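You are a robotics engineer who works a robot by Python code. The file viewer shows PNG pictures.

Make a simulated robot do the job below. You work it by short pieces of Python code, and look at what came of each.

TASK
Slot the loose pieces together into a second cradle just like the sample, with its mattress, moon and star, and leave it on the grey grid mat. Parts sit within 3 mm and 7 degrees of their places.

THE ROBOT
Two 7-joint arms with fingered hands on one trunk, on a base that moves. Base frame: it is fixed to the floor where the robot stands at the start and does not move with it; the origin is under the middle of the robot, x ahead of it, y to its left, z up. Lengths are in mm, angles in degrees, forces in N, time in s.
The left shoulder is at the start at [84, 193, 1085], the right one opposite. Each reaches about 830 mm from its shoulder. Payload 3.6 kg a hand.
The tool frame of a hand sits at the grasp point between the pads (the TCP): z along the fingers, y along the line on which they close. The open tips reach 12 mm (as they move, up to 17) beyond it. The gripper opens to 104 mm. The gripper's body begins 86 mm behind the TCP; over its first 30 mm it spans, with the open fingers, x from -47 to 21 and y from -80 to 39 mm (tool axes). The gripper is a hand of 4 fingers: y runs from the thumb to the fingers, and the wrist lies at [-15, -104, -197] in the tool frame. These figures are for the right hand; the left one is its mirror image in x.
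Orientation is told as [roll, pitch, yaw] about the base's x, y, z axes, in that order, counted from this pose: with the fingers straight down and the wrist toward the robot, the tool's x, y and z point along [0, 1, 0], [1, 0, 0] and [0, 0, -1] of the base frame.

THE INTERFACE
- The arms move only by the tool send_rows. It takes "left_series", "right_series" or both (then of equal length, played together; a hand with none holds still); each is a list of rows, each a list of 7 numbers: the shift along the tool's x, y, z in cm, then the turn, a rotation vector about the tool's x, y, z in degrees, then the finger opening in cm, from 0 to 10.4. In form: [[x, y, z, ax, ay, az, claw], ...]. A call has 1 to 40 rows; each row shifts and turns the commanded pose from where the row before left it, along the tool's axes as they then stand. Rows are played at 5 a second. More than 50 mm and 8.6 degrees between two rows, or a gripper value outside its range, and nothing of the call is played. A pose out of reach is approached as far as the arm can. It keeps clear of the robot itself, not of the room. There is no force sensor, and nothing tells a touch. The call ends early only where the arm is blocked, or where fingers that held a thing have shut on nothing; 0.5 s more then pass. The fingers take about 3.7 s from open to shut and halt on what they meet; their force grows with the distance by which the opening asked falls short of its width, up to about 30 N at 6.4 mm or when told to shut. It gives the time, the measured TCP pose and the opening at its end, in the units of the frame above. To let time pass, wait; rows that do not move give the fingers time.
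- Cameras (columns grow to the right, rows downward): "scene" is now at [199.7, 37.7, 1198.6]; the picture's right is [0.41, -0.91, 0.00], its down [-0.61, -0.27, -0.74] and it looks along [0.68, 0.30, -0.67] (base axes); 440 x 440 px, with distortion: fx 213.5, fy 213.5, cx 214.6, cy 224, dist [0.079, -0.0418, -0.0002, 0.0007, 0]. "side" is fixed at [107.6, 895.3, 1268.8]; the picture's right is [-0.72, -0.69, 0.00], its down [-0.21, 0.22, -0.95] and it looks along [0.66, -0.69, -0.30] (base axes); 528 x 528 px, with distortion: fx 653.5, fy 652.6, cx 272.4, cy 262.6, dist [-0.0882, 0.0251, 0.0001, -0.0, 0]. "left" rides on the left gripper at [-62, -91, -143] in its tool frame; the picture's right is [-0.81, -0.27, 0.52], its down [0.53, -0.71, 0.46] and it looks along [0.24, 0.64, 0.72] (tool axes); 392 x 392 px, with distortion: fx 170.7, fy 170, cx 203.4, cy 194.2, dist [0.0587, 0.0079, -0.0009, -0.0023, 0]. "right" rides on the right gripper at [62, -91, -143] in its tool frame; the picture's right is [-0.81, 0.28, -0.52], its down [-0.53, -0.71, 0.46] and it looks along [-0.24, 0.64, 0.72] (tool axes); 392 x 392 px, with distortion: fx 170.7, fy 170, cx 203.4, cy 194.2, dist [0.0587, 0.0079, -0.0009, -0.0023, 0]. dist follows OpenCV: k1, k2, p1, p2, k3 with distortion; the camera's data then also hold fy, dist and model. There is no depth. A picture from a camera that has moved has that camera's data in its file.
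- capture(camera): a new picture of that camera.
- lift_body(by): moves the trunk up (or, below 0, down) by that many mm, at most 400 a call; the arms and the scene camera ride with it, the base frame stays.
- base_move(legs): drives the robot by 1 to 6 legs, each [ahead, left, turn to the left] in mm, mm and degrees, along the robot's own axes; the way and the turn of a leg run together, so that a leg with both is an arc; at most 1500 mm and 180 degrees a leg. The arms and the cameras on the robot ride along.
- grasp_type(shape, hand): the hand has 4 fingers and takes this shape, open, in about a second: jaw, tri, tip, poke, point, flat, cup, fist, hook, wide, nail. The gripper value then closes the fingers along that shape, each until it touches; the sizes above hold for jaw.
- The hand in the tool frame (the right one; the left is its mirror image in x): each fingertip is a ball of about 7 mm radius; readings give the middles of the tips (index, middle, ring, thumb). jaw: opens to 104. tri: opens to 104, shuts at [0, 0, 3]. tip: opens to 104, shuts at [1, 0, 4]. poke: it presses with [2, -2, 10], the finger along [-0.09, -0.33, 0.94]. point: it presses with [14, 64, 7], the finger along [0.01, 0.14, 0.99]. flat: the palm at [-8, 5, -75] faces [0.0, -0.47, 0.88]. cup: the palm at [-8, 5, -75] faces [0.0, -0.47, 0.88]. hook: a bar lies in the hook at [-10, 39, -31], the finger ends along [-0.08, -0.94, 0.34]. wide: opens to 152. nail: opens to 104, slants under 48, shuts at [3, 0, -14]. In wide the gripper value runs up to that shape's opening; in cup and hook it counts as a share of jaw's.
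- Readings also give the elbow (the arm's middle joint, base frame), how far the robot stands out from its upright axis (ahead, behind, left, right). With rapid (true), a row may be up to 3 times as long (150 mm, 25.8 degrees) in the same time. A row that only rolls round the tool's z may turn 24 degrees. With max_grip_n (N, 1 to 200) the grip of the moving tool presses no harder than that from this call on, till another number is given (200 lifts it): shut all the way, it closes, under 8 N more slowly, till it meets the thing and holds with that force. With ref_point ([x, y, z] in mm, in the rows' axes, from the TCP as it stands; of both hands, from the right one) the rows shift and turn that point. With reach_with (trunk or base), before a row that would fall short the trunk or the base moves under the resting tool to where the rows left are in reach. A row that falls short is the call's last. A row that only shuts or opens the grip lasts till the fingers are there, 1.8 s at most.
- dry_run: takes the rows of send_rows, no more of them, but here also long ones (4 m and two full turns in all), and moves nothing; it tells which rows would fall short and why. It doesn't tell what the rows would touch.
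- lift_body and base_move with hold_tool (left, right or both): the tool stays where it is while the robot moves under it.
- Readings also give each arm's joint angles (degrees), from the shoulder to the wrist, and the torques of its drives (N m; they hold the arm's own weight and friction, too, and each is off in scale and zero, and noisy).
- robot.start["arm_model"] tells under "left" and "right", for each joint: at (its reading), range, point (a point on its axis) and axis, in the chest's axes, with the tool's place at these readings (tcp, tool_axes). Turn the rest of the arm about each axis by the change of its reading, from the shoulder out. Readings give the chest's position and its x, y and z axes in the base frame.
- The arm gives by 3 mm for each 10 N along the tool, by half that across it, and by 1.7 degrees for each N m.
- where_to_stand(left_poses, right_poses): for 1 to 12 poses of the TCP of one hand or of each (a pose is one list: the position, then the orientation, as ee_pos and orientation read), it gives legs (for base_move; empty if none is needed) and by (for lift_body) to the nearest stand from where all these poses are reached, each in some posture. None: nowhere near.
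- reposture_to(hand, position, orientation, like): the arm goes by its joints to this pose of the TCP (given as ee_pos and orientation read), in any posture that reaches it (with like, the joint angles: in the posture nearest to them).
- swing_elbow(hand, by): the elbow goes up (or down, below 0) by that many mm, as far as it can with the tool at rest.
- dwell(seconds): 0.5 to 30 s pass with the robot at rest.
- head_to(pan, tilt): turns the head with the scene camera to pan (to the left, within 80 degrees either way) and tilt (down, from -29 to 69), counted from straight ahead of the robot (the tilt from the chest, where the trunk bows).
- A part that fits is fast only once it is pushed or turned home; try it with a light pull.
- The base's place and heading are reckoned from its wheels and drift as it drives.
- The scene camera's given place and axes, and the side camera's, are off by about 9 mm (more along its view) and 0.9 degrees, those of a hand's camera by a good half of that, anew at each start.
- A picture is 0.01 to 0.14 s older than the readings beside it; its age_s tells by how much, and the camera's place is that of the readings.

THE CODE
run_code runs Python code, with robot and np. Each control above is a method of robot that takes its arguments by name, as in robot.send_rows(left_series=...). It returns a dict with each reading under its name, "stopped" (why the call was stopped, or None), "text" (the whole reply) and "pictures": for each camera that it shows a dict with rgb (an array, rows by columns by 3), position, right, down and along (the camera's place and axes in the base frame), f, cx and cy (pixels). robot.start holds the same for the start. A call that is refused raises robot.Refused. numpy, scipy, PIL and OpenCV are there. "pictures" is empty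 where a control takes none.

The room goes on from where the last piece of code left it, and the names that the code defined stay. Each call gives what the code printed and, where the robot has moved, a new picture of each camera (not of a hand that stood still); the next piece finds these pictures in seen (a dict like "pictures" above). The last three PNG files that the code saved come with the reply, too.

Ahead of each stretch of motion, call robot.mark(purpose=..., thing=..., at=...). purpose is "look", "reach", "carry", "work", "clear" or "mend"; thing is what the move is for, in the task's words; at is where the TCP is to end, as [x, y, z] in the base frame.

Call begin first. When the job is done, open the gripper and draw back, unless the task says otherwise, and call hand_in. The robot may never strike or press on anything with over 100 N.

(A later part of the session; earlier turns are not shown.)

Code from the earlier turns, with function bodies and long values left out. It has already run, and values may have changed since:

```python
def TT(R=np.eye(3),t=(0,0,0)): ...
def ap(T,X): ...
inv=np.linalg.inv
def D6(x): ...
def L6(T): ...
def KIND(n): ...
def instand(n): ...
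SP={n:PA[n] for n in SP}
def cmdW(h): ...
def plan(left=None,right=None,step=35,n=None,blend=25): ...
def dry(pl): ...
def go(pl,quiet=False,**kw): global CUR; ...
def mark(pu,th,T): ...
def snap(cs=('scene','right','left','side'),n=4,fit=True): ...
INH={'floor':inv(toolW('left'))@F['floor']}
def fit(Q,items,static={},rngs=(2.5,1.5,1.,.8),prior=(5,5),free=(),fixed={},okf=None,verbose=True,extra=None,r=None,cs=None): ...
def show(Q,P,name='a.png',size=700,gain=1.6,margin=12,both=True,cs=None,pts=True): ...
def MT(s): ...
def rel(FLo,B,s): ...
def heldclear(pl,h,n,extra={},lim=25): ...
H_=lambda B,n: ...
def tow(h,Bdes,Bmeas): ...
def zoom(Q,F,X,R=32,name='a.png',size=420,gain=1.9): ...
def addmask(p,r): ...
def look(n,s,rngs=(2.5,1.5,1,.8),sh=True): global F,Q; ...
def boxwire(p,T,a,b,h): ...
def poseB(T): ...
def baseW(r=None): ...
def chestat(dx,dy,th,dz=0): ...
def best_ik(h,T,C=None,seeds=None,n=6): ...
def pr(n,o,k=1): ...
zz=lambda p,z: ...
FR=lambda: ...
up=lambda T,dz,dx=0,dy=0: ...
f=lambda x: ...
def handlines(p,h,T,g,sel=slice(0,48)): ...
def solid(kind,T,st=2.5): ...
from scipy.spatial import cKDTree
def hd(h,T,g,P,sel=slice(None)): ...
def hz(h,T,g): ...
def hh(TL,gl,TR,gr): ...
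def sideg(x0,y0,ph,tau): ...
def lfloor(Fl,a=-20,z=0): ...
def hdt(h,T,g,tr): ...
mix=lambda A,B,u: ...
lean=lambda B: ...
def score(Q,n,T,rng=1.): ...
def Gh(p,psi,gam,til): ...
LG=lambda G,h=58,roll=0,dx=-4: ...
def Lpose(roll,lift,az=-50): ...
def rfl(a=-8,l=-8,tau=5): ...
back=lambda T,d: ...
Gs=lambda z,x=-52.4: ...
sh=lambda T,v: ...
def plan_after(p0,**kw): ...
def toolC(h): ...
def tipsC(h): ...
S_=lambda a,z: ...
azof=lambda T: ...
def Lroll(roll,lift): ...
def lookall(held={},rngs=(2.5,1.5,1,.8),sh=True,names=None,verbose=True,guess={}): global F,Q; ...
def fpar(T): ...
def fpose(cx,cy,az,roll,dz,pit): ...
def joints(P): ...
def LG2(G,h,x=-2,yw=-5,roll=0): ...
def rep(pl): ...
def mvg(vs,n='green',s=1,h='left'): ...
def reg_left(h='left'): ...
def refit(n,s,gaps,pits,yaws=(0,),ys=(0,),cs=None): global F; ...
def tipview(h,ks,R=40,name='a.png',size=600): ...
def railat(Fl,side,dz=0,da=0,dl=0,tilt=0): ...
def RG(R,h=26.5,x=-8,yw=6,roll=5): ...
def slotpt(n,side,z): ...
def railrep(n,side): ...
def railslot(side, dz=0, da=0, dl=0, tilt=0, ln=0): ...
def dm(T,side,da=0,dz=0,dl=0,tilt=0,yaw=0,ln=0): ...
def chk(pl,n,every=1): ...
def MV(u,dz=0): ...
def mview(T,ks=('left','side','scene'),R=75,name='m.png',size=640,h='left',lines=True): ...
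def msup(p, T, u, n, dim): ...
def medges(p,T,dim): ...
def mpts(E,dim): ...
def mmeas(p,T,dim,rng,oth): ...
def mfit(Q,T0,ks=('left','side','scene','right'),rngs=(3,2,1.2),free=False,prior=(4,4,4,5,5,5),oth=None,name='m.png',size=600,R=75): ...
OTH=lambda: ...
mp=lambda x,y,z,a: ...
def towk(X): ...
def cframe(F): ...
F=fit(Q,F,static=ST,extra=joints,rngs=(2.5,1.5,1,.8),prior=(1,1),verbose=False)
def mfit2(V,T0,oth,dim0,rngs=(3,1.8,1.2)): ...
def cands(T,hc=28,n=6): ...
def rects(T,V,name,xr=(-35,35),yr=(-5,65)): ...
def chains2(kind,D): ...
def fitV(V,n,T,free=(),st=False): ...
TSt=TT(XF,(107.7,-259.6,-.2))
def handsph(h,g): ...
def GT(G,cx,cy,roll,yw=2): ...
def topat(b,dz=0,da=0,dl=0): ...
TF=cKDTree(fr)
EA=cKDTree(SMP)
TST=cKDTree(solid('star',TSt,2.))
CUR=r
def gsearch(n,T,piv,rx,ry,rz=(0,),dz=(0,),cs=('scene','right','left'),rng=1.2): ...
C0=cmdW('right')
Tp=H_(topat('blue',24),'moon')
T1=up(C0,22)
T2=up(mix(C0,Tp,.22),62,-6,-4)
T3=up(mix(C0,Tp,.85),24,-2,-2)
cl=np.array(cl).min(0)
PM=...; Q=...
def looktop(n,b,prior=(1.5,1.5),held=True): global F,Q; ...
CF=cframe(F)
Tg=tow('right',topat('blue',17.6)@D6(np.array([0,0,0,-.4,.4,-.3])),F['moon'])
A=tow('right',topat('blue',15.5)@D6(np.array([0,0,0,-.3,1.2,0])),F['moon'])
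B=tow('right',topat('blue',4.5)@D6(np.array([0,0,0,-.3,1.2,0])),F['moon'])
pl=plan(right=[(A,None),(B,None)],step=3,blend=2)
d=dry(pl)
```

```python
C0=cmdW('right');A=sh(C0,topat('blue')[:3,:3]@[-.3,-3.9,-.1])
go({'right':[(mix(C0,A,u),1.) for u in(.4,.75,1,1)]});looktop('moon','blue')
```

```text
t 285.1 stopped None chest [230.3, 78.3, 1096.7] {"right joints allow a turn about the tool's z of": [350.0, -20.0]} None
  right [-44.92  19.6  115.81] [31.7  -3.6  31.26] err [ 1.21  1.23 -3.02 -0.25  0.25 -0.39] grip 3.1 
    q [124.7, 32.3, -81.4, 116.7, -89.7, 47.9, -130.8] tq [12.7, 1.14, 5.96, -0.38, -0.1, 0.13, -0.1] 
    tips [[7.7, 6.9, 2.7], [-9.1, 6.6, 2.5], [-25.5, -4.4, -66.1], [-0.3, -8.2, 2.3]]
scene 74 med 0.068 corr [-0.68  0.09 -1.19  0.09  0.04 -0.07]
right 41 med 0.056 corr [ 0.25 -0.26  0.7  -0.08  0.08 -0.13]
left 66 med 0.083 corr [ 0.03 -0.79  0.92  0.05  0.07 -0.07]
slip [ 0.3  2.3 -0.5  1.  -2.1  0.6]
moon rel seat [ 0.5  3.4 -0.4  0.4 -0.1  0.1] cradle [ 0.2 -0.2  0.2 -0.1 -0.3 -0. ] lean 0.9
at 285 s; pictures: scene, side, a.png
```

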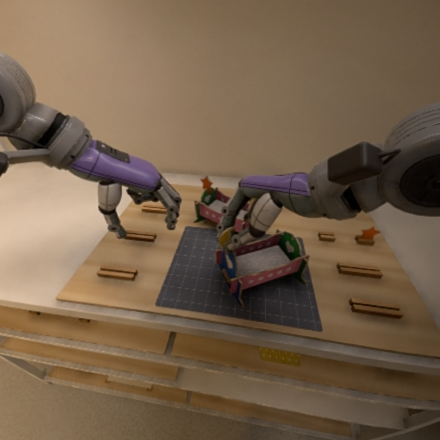

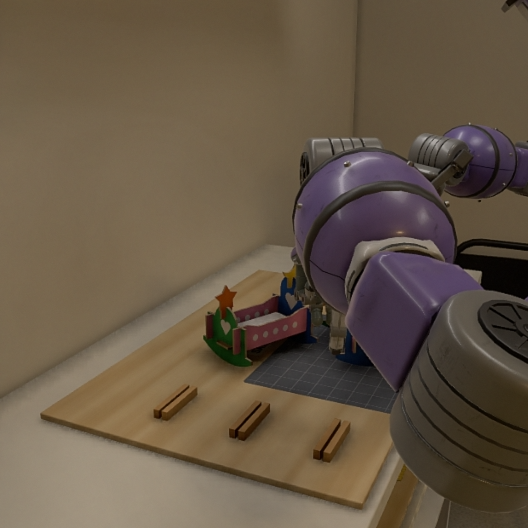

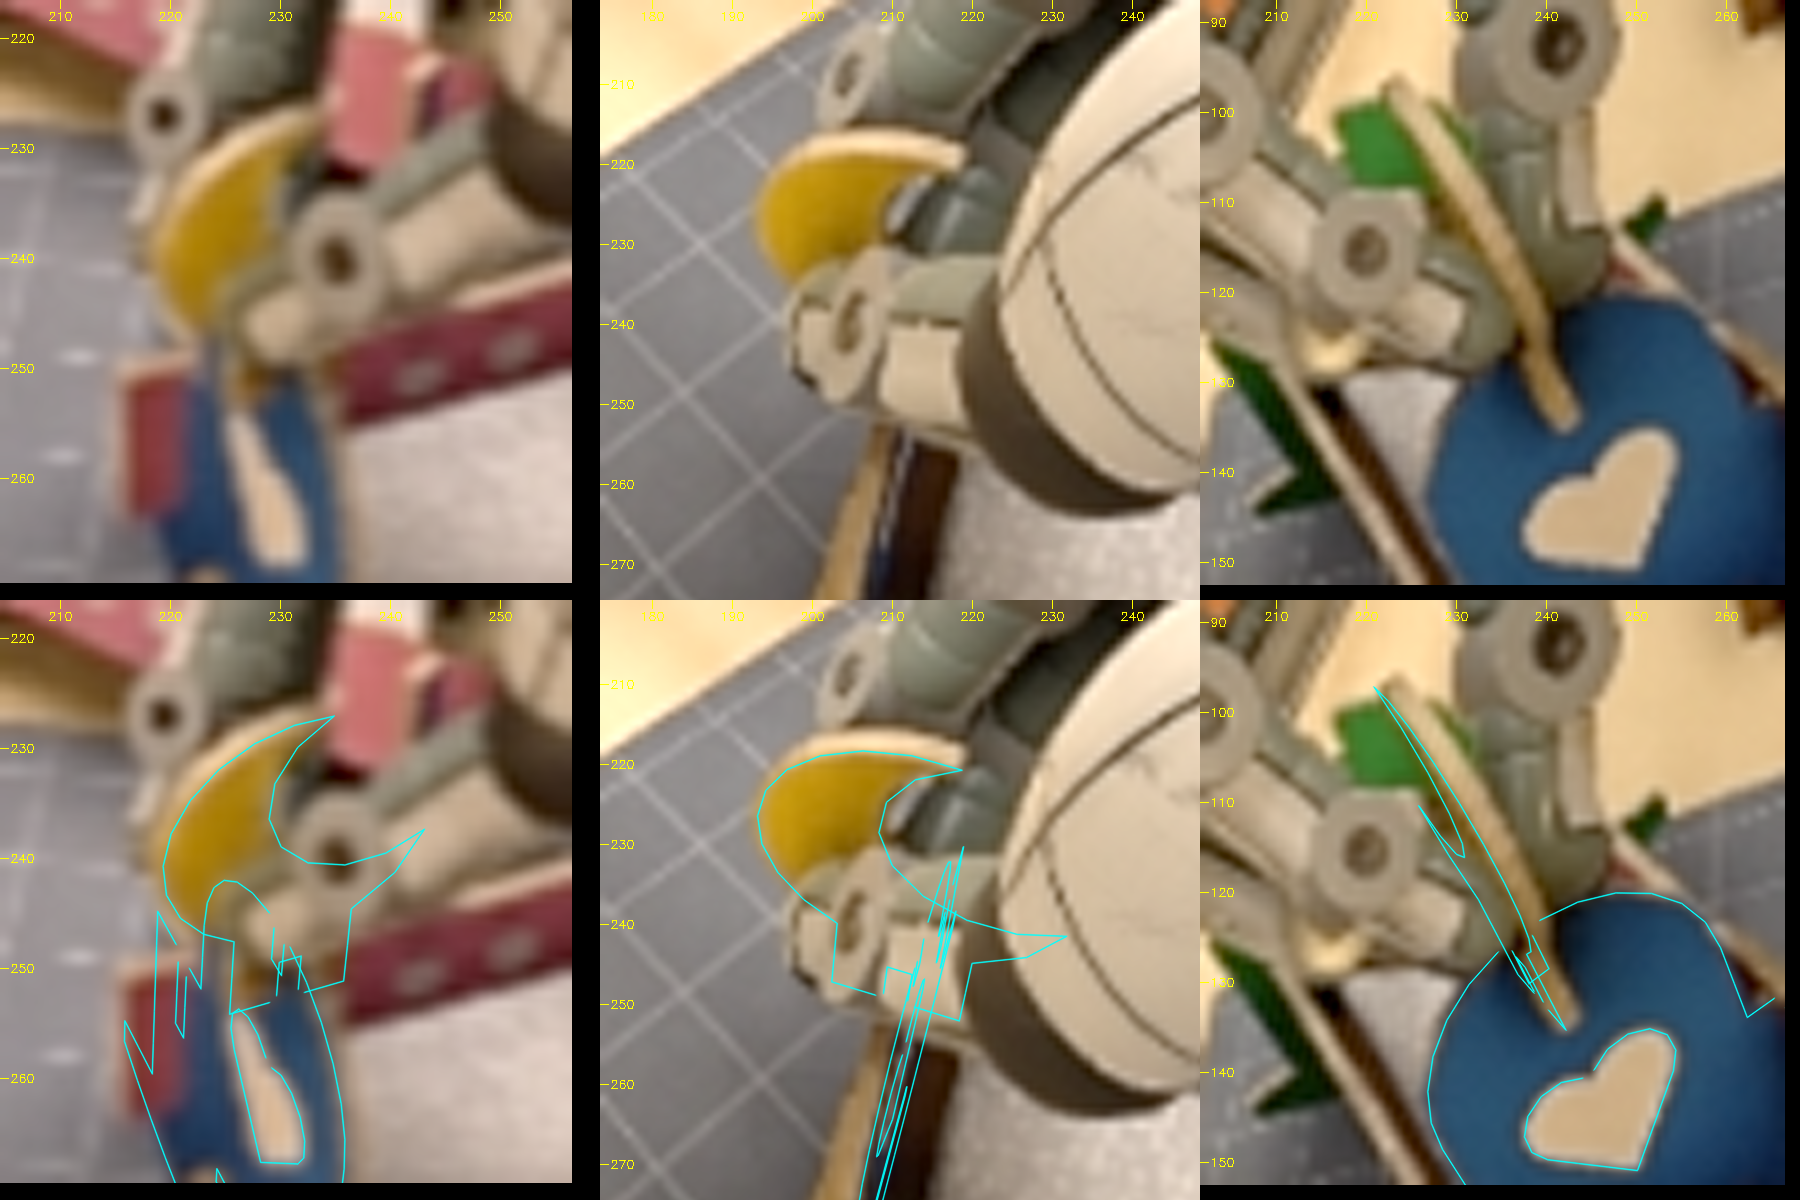

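```python
C0=cmdW('right');A=up(C0,3.6)
mark('clear','moon',up(A,45))
go({'right':[(A,1.),(A,1.),(A,16.),(A,16.),(A,16.)]});F['moon']=F['moon']@TT(t=(0,-2,0));looktop('moon','blue',prior=(3,2),held=False);print(ap(inv(F['moon']),tipsC('right')).round(1))
```

```text
t 287.1 stopped None chest [230.5, 78.3, 1096.6] {"right joints allow a turn about the tool's z of": [350.0, -20.0]} None
  right [-47.42  19.43 115.21] [31.7  -3.3  31.26] err [ 0.06 -1.24  1.05  0.    0.25 -0.23] grip 17.5 
    q [124.8, 32.1, -81.4, 116.8, -89.6, 48.1, -130.4] tq [15.51, 1.04, 8.6, -1.01, -0.12, -0.78, 0.08] 
    tips [[7.6, 14.3, 3.7], [-9.2, 16.1, 4.0], [-25.4, -6.9, -55.7], [0.4, -14.7, 3.3]]
scene 73 med 0.078 corr [-0.81  0.1  -1.17  0.1   0.06 -0.09]
right 39 med 0.06 corr [ 0.02 -0.44  0.94  0.03  0.09 -0.2 ]
left 66 med 0.088 corr [ 0.22 -0.97  0.79  0.    0.02 -0.08]
moon rel seat [ 2.3 -0.  -2.1  2.1 -1.6 -0.7] cradle [-0.1 -0.   0.2 -0.2 -0.1 -0. ] lean 0.1
[[ 11.6  33.2  12.8]
 [ -2.4  24.2  16.1]
 [-49.   63.9  -8.7]
 [  3.9  27.  -15.4]]
at 287 s; pictures: scene, right, side, a.png
```

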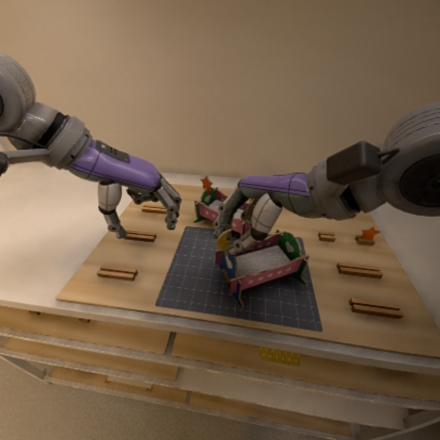

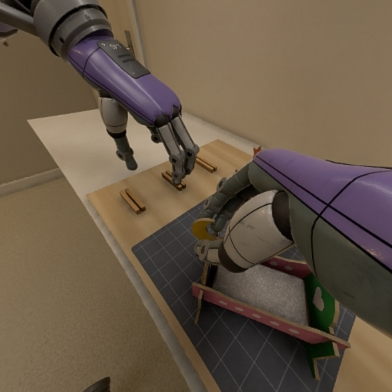

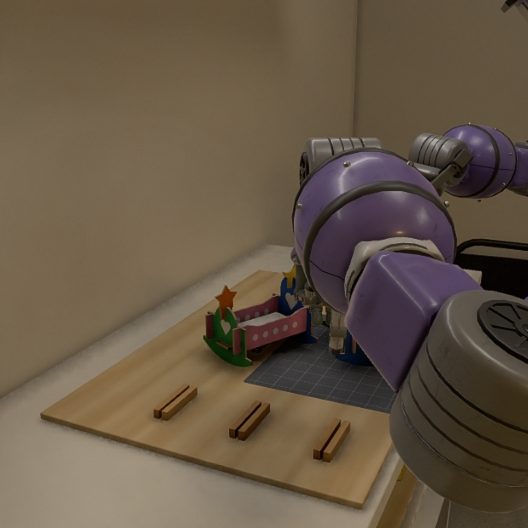

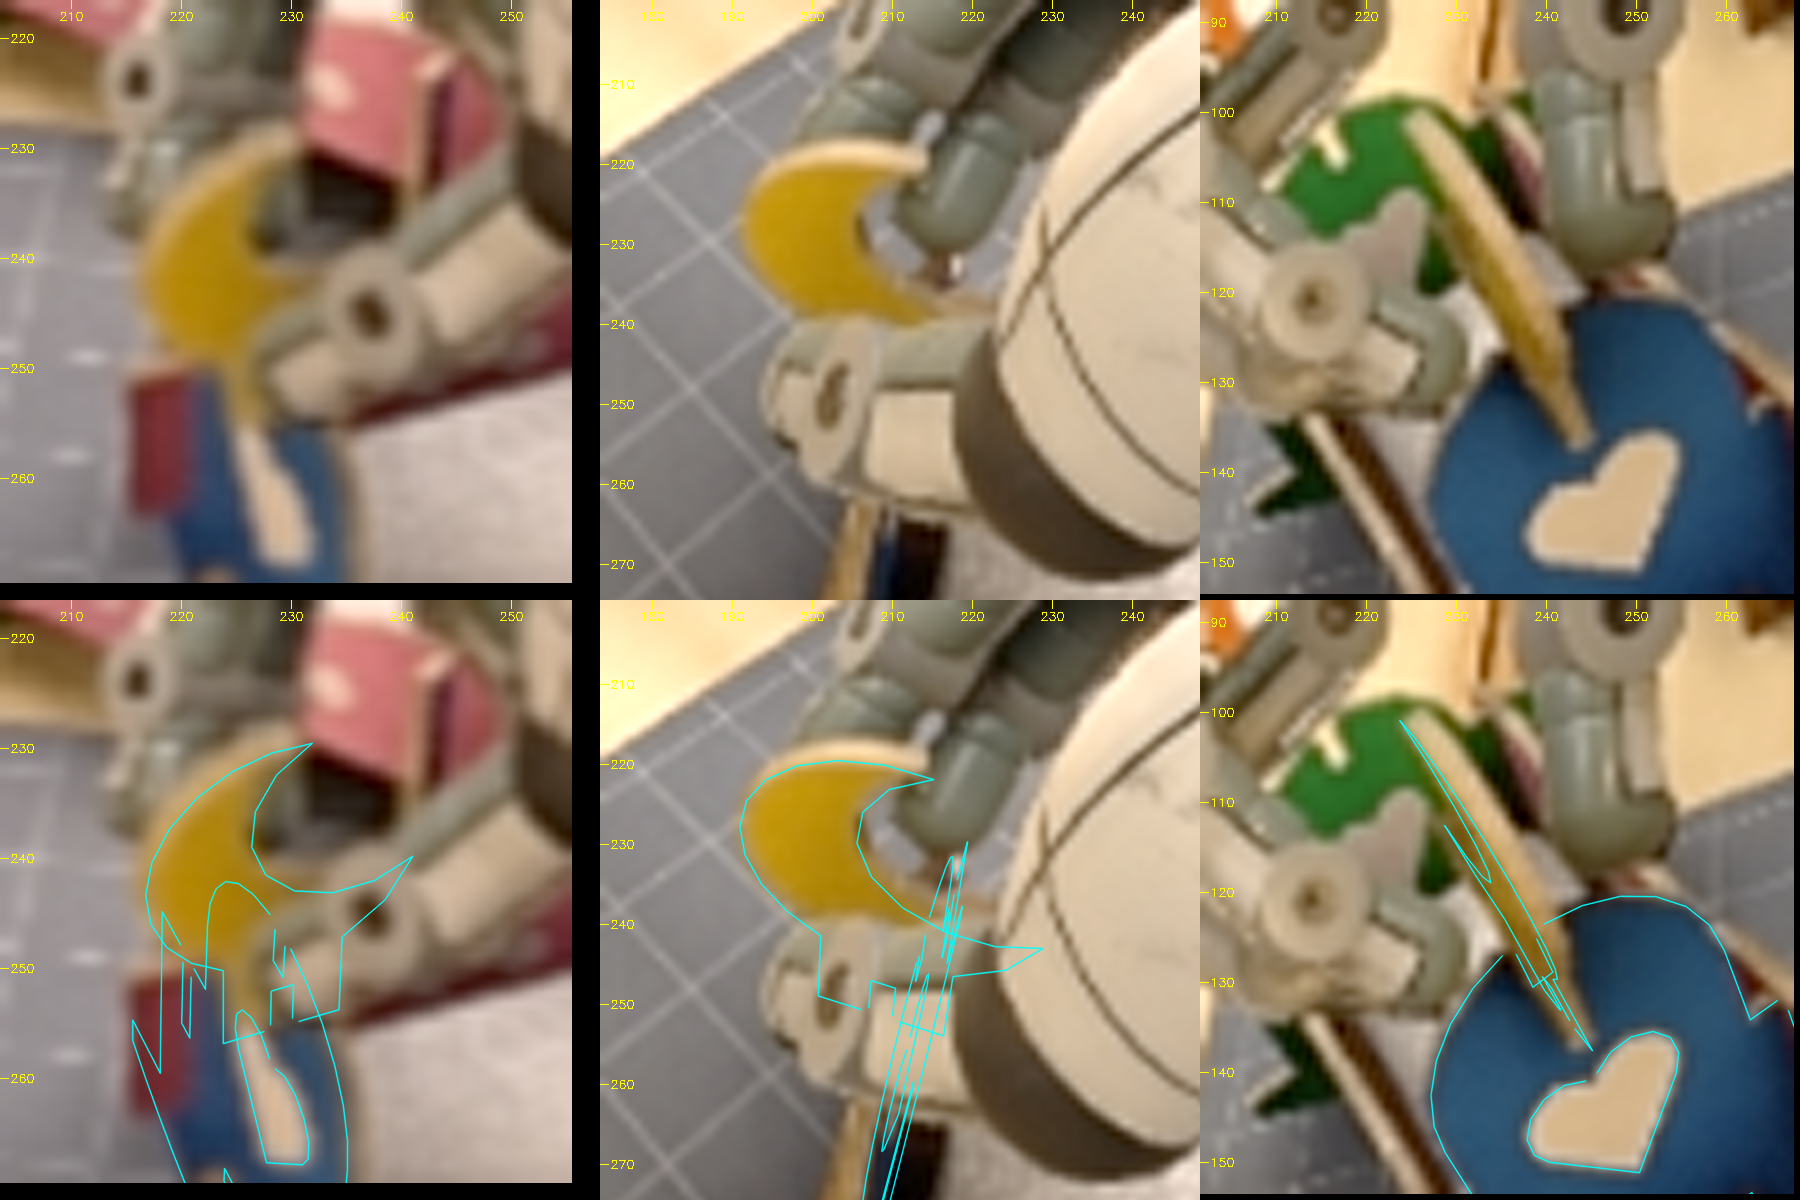

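```python
def fittop(n,b,V=None,name='b.png'):
    S=topat(b);best=[]
    for dz in(-.5,.5,1.5,2.5):
        for rz in(-9,-7,-5,-3,-1,1,3,5):
            for rx in(-4,-2,0,2,4):
                T=S@TT(t=(0,8+dz,0))@D6(np.array([0,0,0,rx,0,rz],float))@TT(t=(0,-8,0));best.append((round(score(Q,n,T,1.2),1),dz,rz,rx))
    best.sort(reverse=True);print(best[:4]);_,dz,rz,rx=best[0];T=S@TT(t=(0,8+dz,0))@D6(np.array([0,0,0,rx,0,rz],float))@TT(t=(0,-8,0))
    ex=lambda P:np.r_[ap(inv(S)@P[n],[(0,4.5,0)])[0][0]/.25,ap(inv(S)@P[n],[(0,11.5,0)])[0][2]/.25]
    P=fit(Q,{n:T},static={**SP,**{k:F[k] for k in('blue','green','railA','railB')}},prior=(2,4),rngs=(1.5,1,.8),extra=ex)
    F[n]=P[n];print(n,'rel seat',L6(inv(S)@P[n]).round(1),'middle off by',(ap(inv(S)@P[n],[(0,26,0)])[0]-[0,26,0]).round(1));zoom(Q,{n:F[n],b:F[b]},topat(b,22)[:3,3],R=40,size=600 if len(Q)<4 else 450,name=name)
fittop('moon','blue')
```

```text
[(np.float64(22.9), -0.5, -7, 0), (np.float64(21.7), 0.5, -5, 0), (np.float64(21.3), 0.5, -7, 0), (np.float64(20.8), -0.5, -5, 0)]
moon [-41.67  15.99  84.15] chg [ 0.46  0.68 -0.03  0.05  0.77  1.78] sd [0.29 0.22 0.24 0.31 0.37 0.61] {'scene': (7, 0.7), 'right': (7, 1.1), 'left': (15, 0.7)}
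moon rel seat [-0.4  0.2 -0.   0.1  0.8 -5.2] middle off by [ 1.9  0.1 -0. ]
at 287 s; pictures: b.png
```

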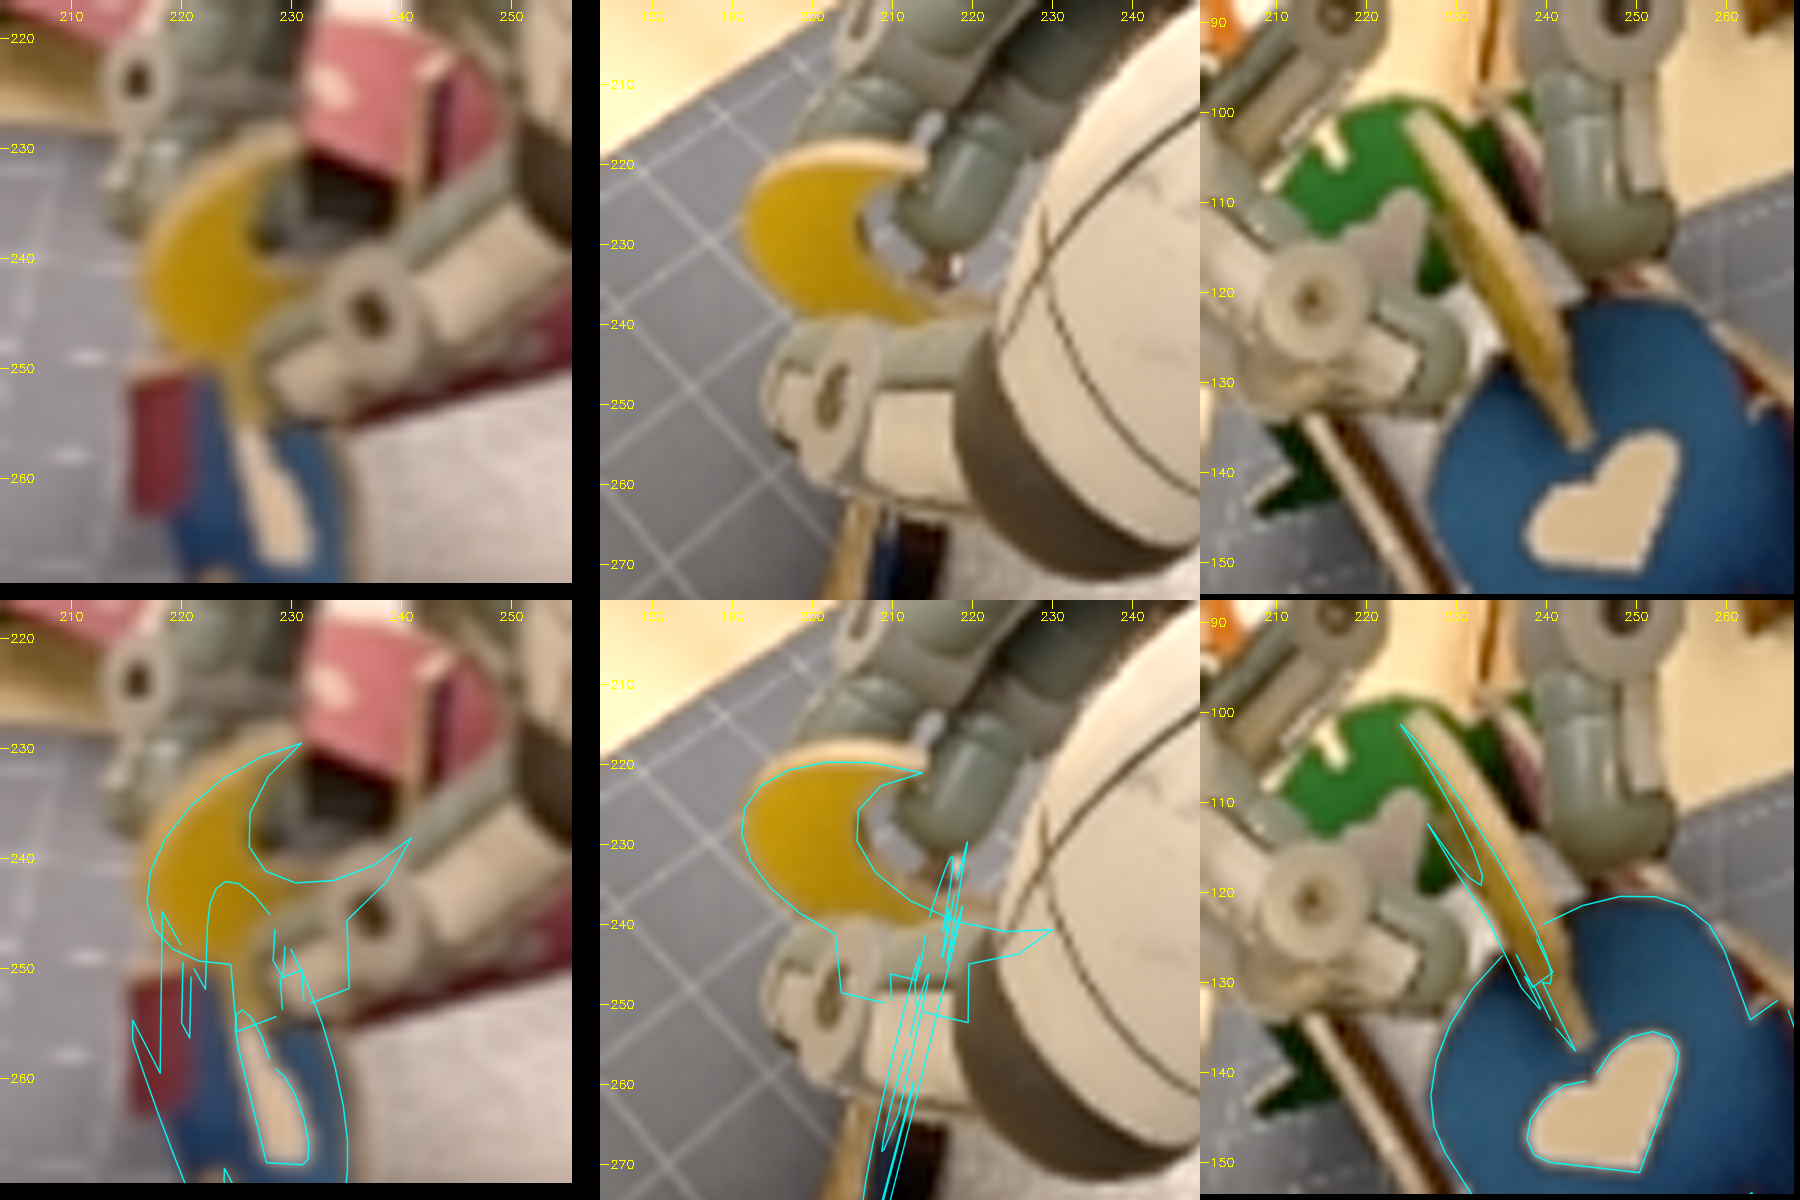

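```python
SG=(0,30.0,0);G=GT(TSt,*SG)
fr=np.vstack([solid(KIND(n),F[n],2.) for n in F]);TF=cKDTree(fr)
C0=cmdW('right');S=topat('blue')[:3,:3];W1=sh(C0,S@[-26,36,.5]);W2=up(mix(W1,up(G,75),.55),14);W3=up(G,62,-3,4);W4=up(G,22)
pl=plan(right=[(W1,28,1.8),(W2,28),(W3,26),(W4,24,1.6)],step=30,blend=22);d=dry(pl)
cl=[(hdt('right',T,g,TF),hdt('right',T,g,EA),hdt('right',T,g,TST)) for T,g in pl['right']];print(cl)
if 'every row' in d['text'] and min(c[0] for c in cl[1:])>2.5 and min(c[1] for c in cl)>20 and min(c[2] for c in cl)>5:
    mark('reach','star',G);go(pl);Q=snap(('scene','right','left'));fittop('moon','blue',name='c.png')
    PS=fit(Q,{'star':TSt},static={**SP,**F},okf=instand,prior=(2,.5));print(ap(inv(PS['star']),tipsC('right')).round(1));tipview('right',['right','scene','left'],R=60,size=600);show(Q,PS,'b.png',size=500)
```

```text
18 rows: every row is in reach
right fingertips at the last pose, as now bent (base frame): [[814.0, 9.0, 919.0], [821.0, -6.0, 919.0], [805.0, -30.0, 978.0], [789.0, -9.0, 920.0]]
[(5.0, 75.3, 250.9), (6.5, 74.4, 250.8), (9.0, 73.2, 251.4), (20.1, 72.2, 249.9), (40.4, 65.6, 234.2), (59.4, 55.8, 211.6), (50.6, 55.5, 189.8), (55.2, 60.5, 170.1), (63.9, 76.3, 149.7), (78.1, 97.4, 125.1), (93.9, 120.6, 100.0), (110.7, 145.9, 75.6), (131.4, 170.3, 53.8), (152.2, 190.8, 40.3), (158.2, 184.1, 29.3), (147.2, 177.7, 17.8), (140.7, 174.1, 12.1), (138.5, 173.0, 10.7)]
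t 291.4 stopped None chest [231.5, 77.0, 1092.1] {"right joints allow a turn about the tool's z of": [120.0, -20.0]} None
  right [ 108.29 -259.3    55.81] [0.1  0.2  2.26] err [ 0.28 -0.5  -0.71  0.2   0.1  -0.26] grip 24.9 
    q [130.7, 40.4, -93.0, 92.5, -107.0, 61.3, -140.4] tq [18.05, 0.57, 9.12, -0.99, -0.4, -0.56, 0.18] 
    tips [[8.8, 19.5, 4.1], [-8.1, 19.2, 4.2], [-24.7, -7.1, -54.9], [0.4, -20.1, 2.8]]
scene 74 med 0.066 corr [-0.88  0.18 -1.21  0.12  0.06 -0.12]
left 68 med 0.094 corr [ 0.08 -1.03  0.87  0.    0.06 -0.09]
Traceback (most recent call last):
  File "code206", line 6, in fittop
    T=S@TT(t=(0,8+dz,0))@D6(np.array([0,0,0,rx,0,rz],float))@TT(t=(0,-8,0));best.append((round(score(Q,n,T,1.2),1),dz,rz,rx))
                                                                                               ~~~~~^^^^^^^^^^^
  File "code94", line 5, in score
    E=measure(p,KIND(n),T,rng,DM,lambda m,tg,u,X:tg not in NOTAG and p['Z'][int(round(u[1])),int(round(u[0]))]>np.linalg.norm(X-p['position'])+4)
  File "code15", line 93, in measure
    if ok is not None and not ok(M[i],tg[i],um[i],XW[i]): continue
                              ~~^^^^^^^^^^^^^^^^^^^^^^^^
  File "code94", line 5, in <lambda>
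    E=measure(p,KIND(n),T,rng,DM,lambda m,tg,u,X:tg not in NOTAG and p['Z'][int(round(u[1])),int(round(u[0]))]>np.linalg.norm(X-p['position'])+4)
                                                                     ~^^^^^
KeyError: 'Z'
at 291 s; pictures: scene, right, side
```

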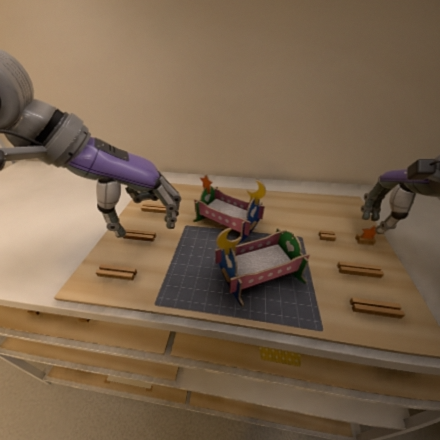

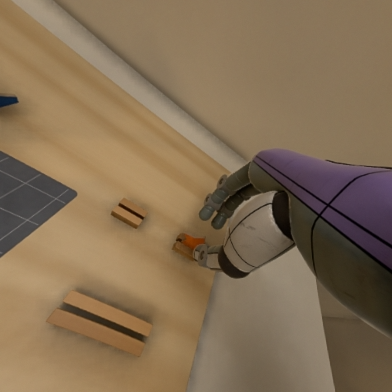

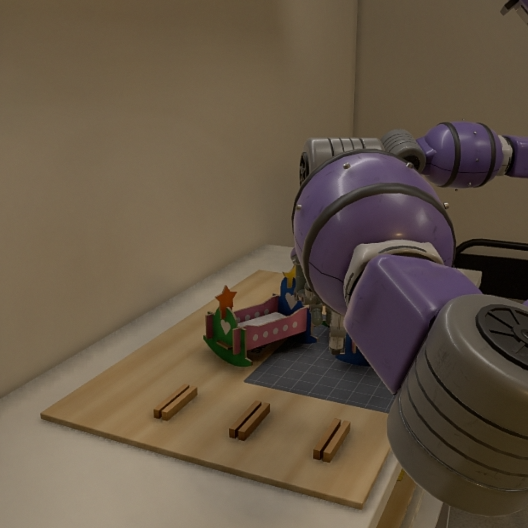

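```python
for p in Q.values(): addmask(p,CUR)
fittop('moon','blue',name='c.png')
PS=fit(Q,{'star':TSt},static={**SP,**F},okf=instand,prior=(1.5,.5));print(ap(inv(PS['star']),tipsC('right')).round(1));tipview('right',['right','scene','left'],R=60,size=600);show(Q,PS,'b.png',size=500)
```

```text
[(np.float64(18.9), -0.5, -7, 0), (np.float64(18.6), 0.5, -7, 0), (np.float64(18.0), 0.5, -5, 0), (np.float64(17.6), -0.5, -5, 0)]
moon [-41.96  15.93  83.95] chg [ 0.57  0.48 -0.31  0.8   1.02  1.93] sd [0.28 0.25 0.25 0.34 0.43 0.56] {'scene': (12, 0.7), 'left': (12, 0.6)}
moon rel seat [-0.4 -0.  -0.3  0.9  1.  -5.1] middle off by [ 1.9 -0.1  0.1]
star [ 108.42 -260.47    0.07] chg [-0.87  0.27  0.72 -0.01  0.17  0.12] sd [0.62 0.76 0.52 0.47 0.46 0.46] {'scene': (7, 0.7), 'right': (7, 0.3), 'left': (6, 0.3)}
[[ 11.2  51.7  18.4]
 [ -5.7  51.7  18.8]
 [-23.2 111.   -6.5]
 [  1.1  53.3 -20.8]]
at 291 s; pictures: c.png, a.png, b.png
```

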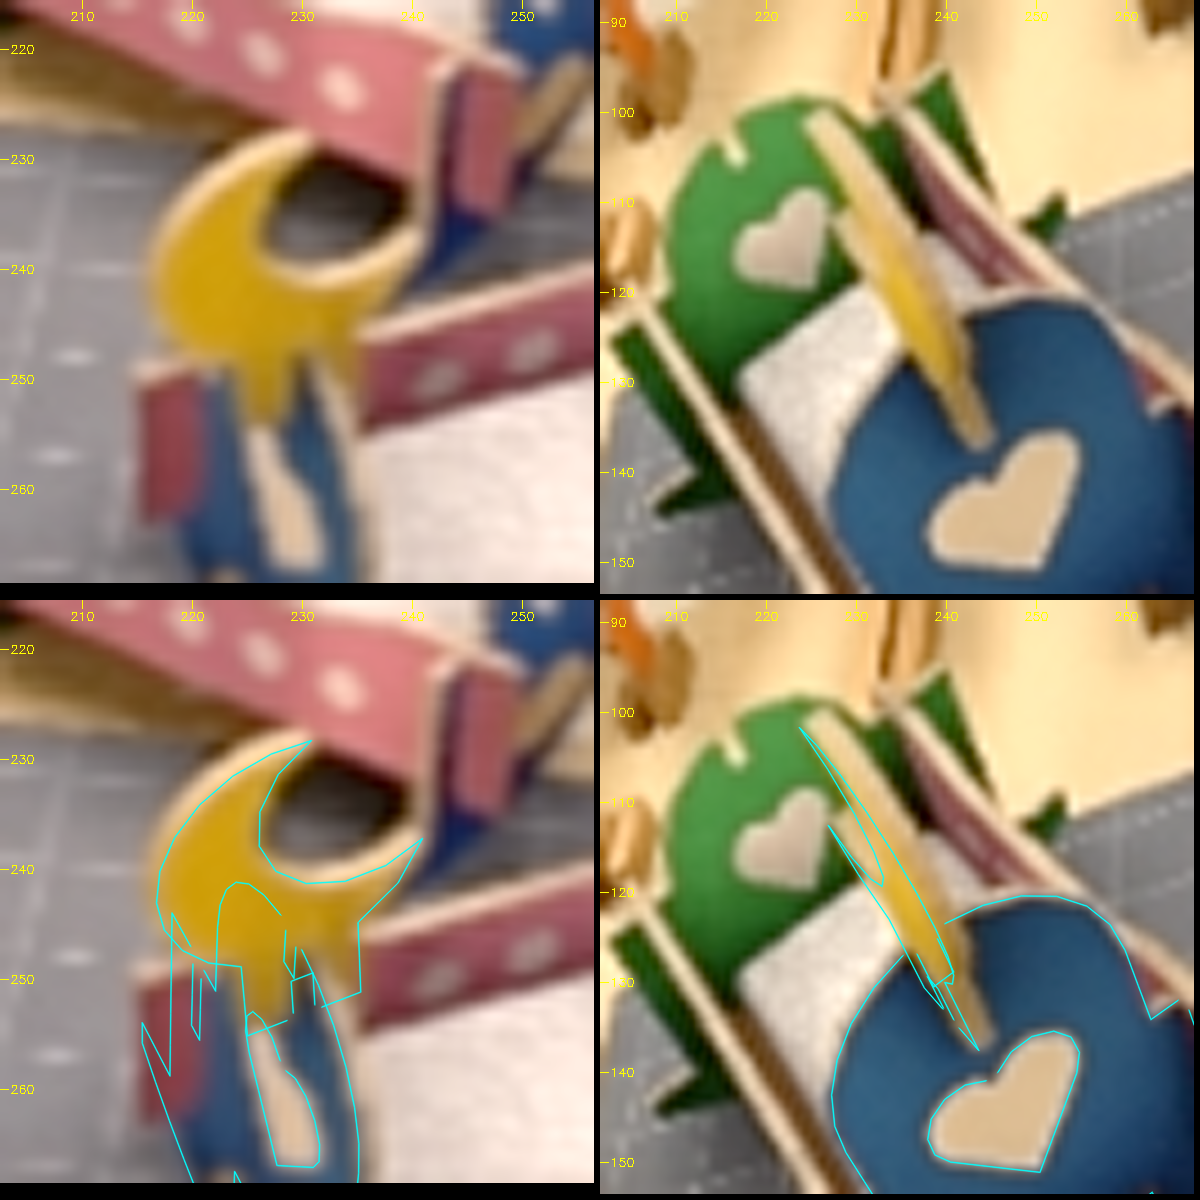

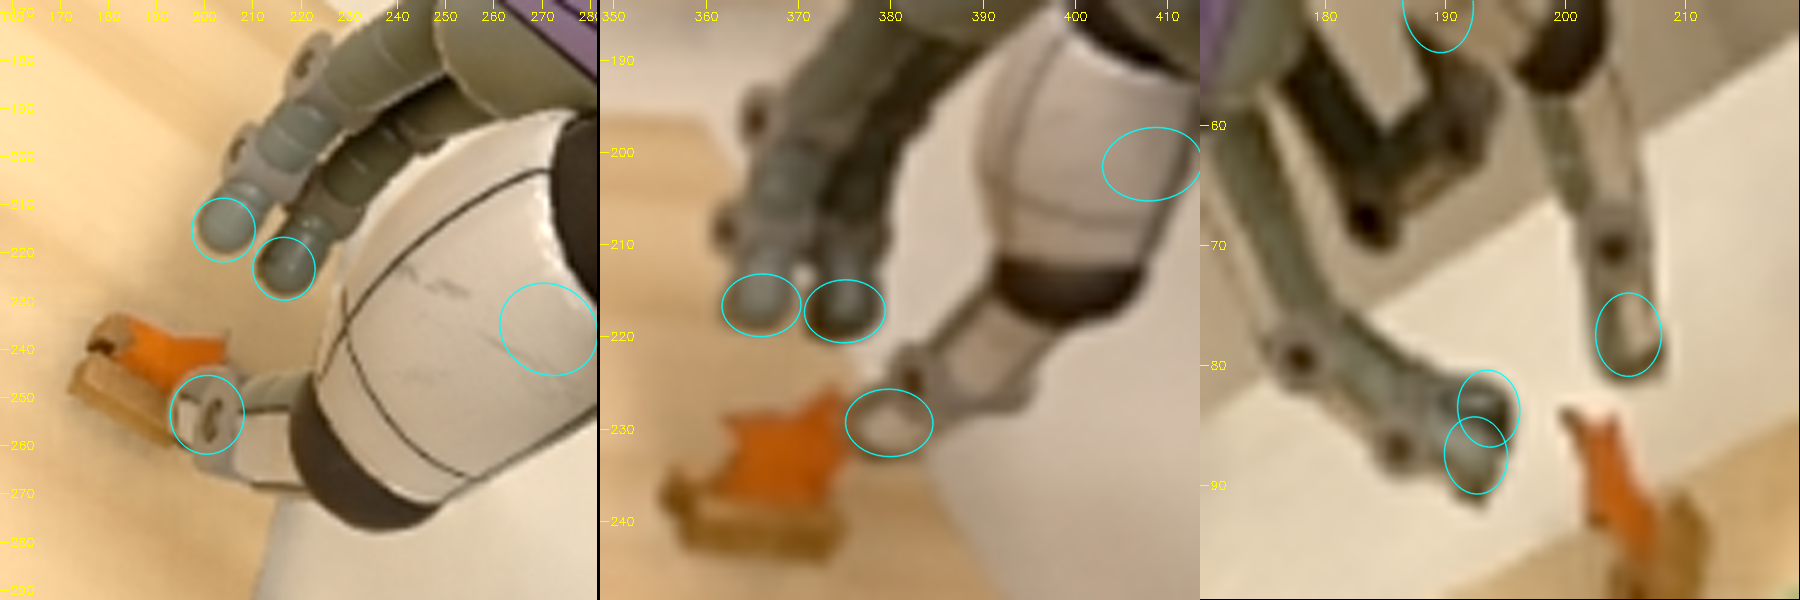

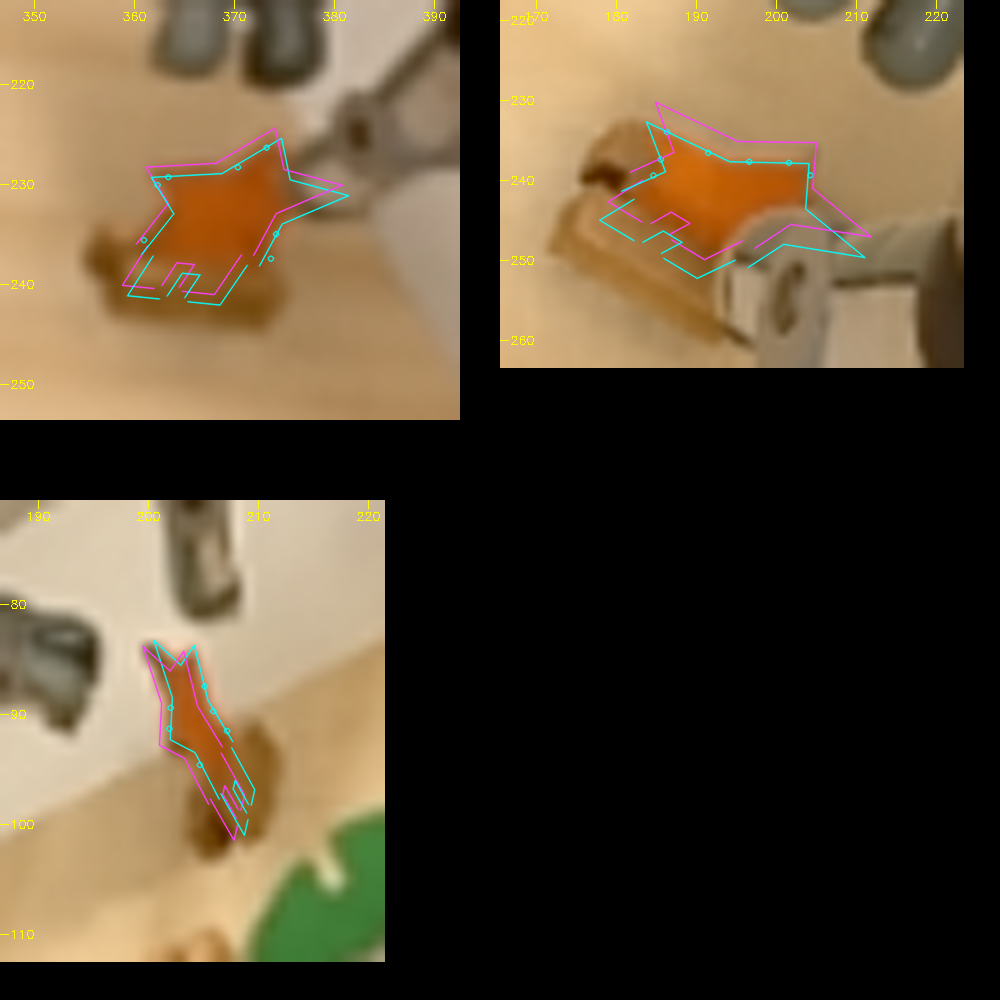

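```python
TSt=PS['star'];Tg=sh(cmdW('right'),TSt[:3,:3]@[-1.6,-21.3,1.4])
pl=plan(right=[(Tg,15)],step=10);pl['right']+=[(Tg,15)];d=dry(pl)
if 'every row' in d['text']:
    go(pl);Q=snap(('scene','right','left'));PS=fit(Q,{'star':TSt},static={**SP,**F},okf=instand,prior=(.4,.3));tp=ap(inv(PS['star']),tipsC('right'));print(tp.round(1))
    c=(tp[0]+tp[1]+2*tp[3])/4
    if abs(c[0])<1.8 and abs(c[1]-30.3)<1.6 and abs(c[2]-.7)<2:
        go({'right':[(Tg,1.)]*3},max_grip_n=8);Q=snap(('scene','right','left'));PS=fit(Q,{'star':TSt},static={**SP,**F},okf=instand,prior=(.7,2));print(ap(inv(PS['star']),tipsC('right')).round(1))
    tipview('right',['right','scene','left'],R=50,size=600);show(Q,PS,'b.png',size=500)
```

```text
5 rows: every row is in reach
right fingertips at the last pose, as now bent (base frame): [[820.0, 11.0, 898.0], [826.0, -6.0, 898.0], [807.0, -31.0, 957.0], [786.0, -12.0, 899.0]]
t 292.9 stopped None chest [231.5, 77.0, 1092.1] {"right joints allow a turn about the tool's z of": [130.0, -20.0]} None
  right [ 109.58 -259.22   34.81] [0.1  0.1  2.26] err [ 1.91 -0.56 -1.02  0.1   0.1  -0.26] grip 16.1 
    q [128.5, 40.4, -93.8, 92.3, -109.1, 59.4, -139.7] tq [17.67, 0.43, 8.58, -0.75, -0.43, -0.54, 0.15] 
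    tips [[9.0, 15.1, 3.6], [-8.7, 14.1, 3.9], [-24.6, -6.7, -56.1], [-0.2, -14.4, 2.4]]
scene 73 med 0.071 corr [-0.84  0.08 -1.27  0.11  0.05 -0.12]
left 68 med 0.092 corr [-0.03 -0.93  0.86  0.01  0.07 -0.09]
star [ 108.66 -260.2     0.25] chg [ 0.27  0.18  0.24  0.13  0.07 -0.14] sd [0.42 0.4  0.37 0.31 0.3  0.31] {'scene': (5, 0.4), 'right': (9, 0.3), 'left': (5, 0.8)}
[[  9.9  31.3  15.9]
 [ -7.8  30.9  15.6]
 [-24.6  90.9  -4.7]
 [ -0.3  32.4 -13.2]]
t 294.9 stopped None chest [231.4, 76.9, 1092.1] {"right joints allow a turn about the tool's z of": [130.0, -20.0]} None
  right [ 109.55 -259.32   35.01] [0.1  0.1  2.26] err [ 1.82 -0.6  -1.22  0.1   0.1  -0.26] grip 0.8 
    q [128.5, 40.4, -93.7, 92.3, -109.1, 59.4, -139.8] tq [18.17, 0.63, 8.81, -0.9, -0.42, -0.58, 0.15] 
    tips [[8.2, 5.1, 2.3], [-8.6, 3.4, 4.3], [-25.3, -5.8, -64.1], [-0.1, -8.5, 2.1]]
scene 73 med 0.067 corr [-0.93  0.14 -1.26  0.12  0.06 -0.12]
left 69 med 0.09 corr [ 0.04 -0.98  0.81 -0.    0.07 -0.09]
star [ 108.84 -260.25    0.34] chg [ 0.22  0.27  0.42  1.09 -0.95  0.35] sd [0.62 0.65 0.77 1.5  1.61 1.28] {'scene': (3, 0.2), 'right': (5, 0.1)}
[[  9.5  32.4   4.6]
 [ -7.4  30.5   3.8]
 [-24.1  98.8  -5.6]
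 [  0.5  32.4  -8.5]]
at 295 s; pictures: scene, right, side, a.png, b.png
```

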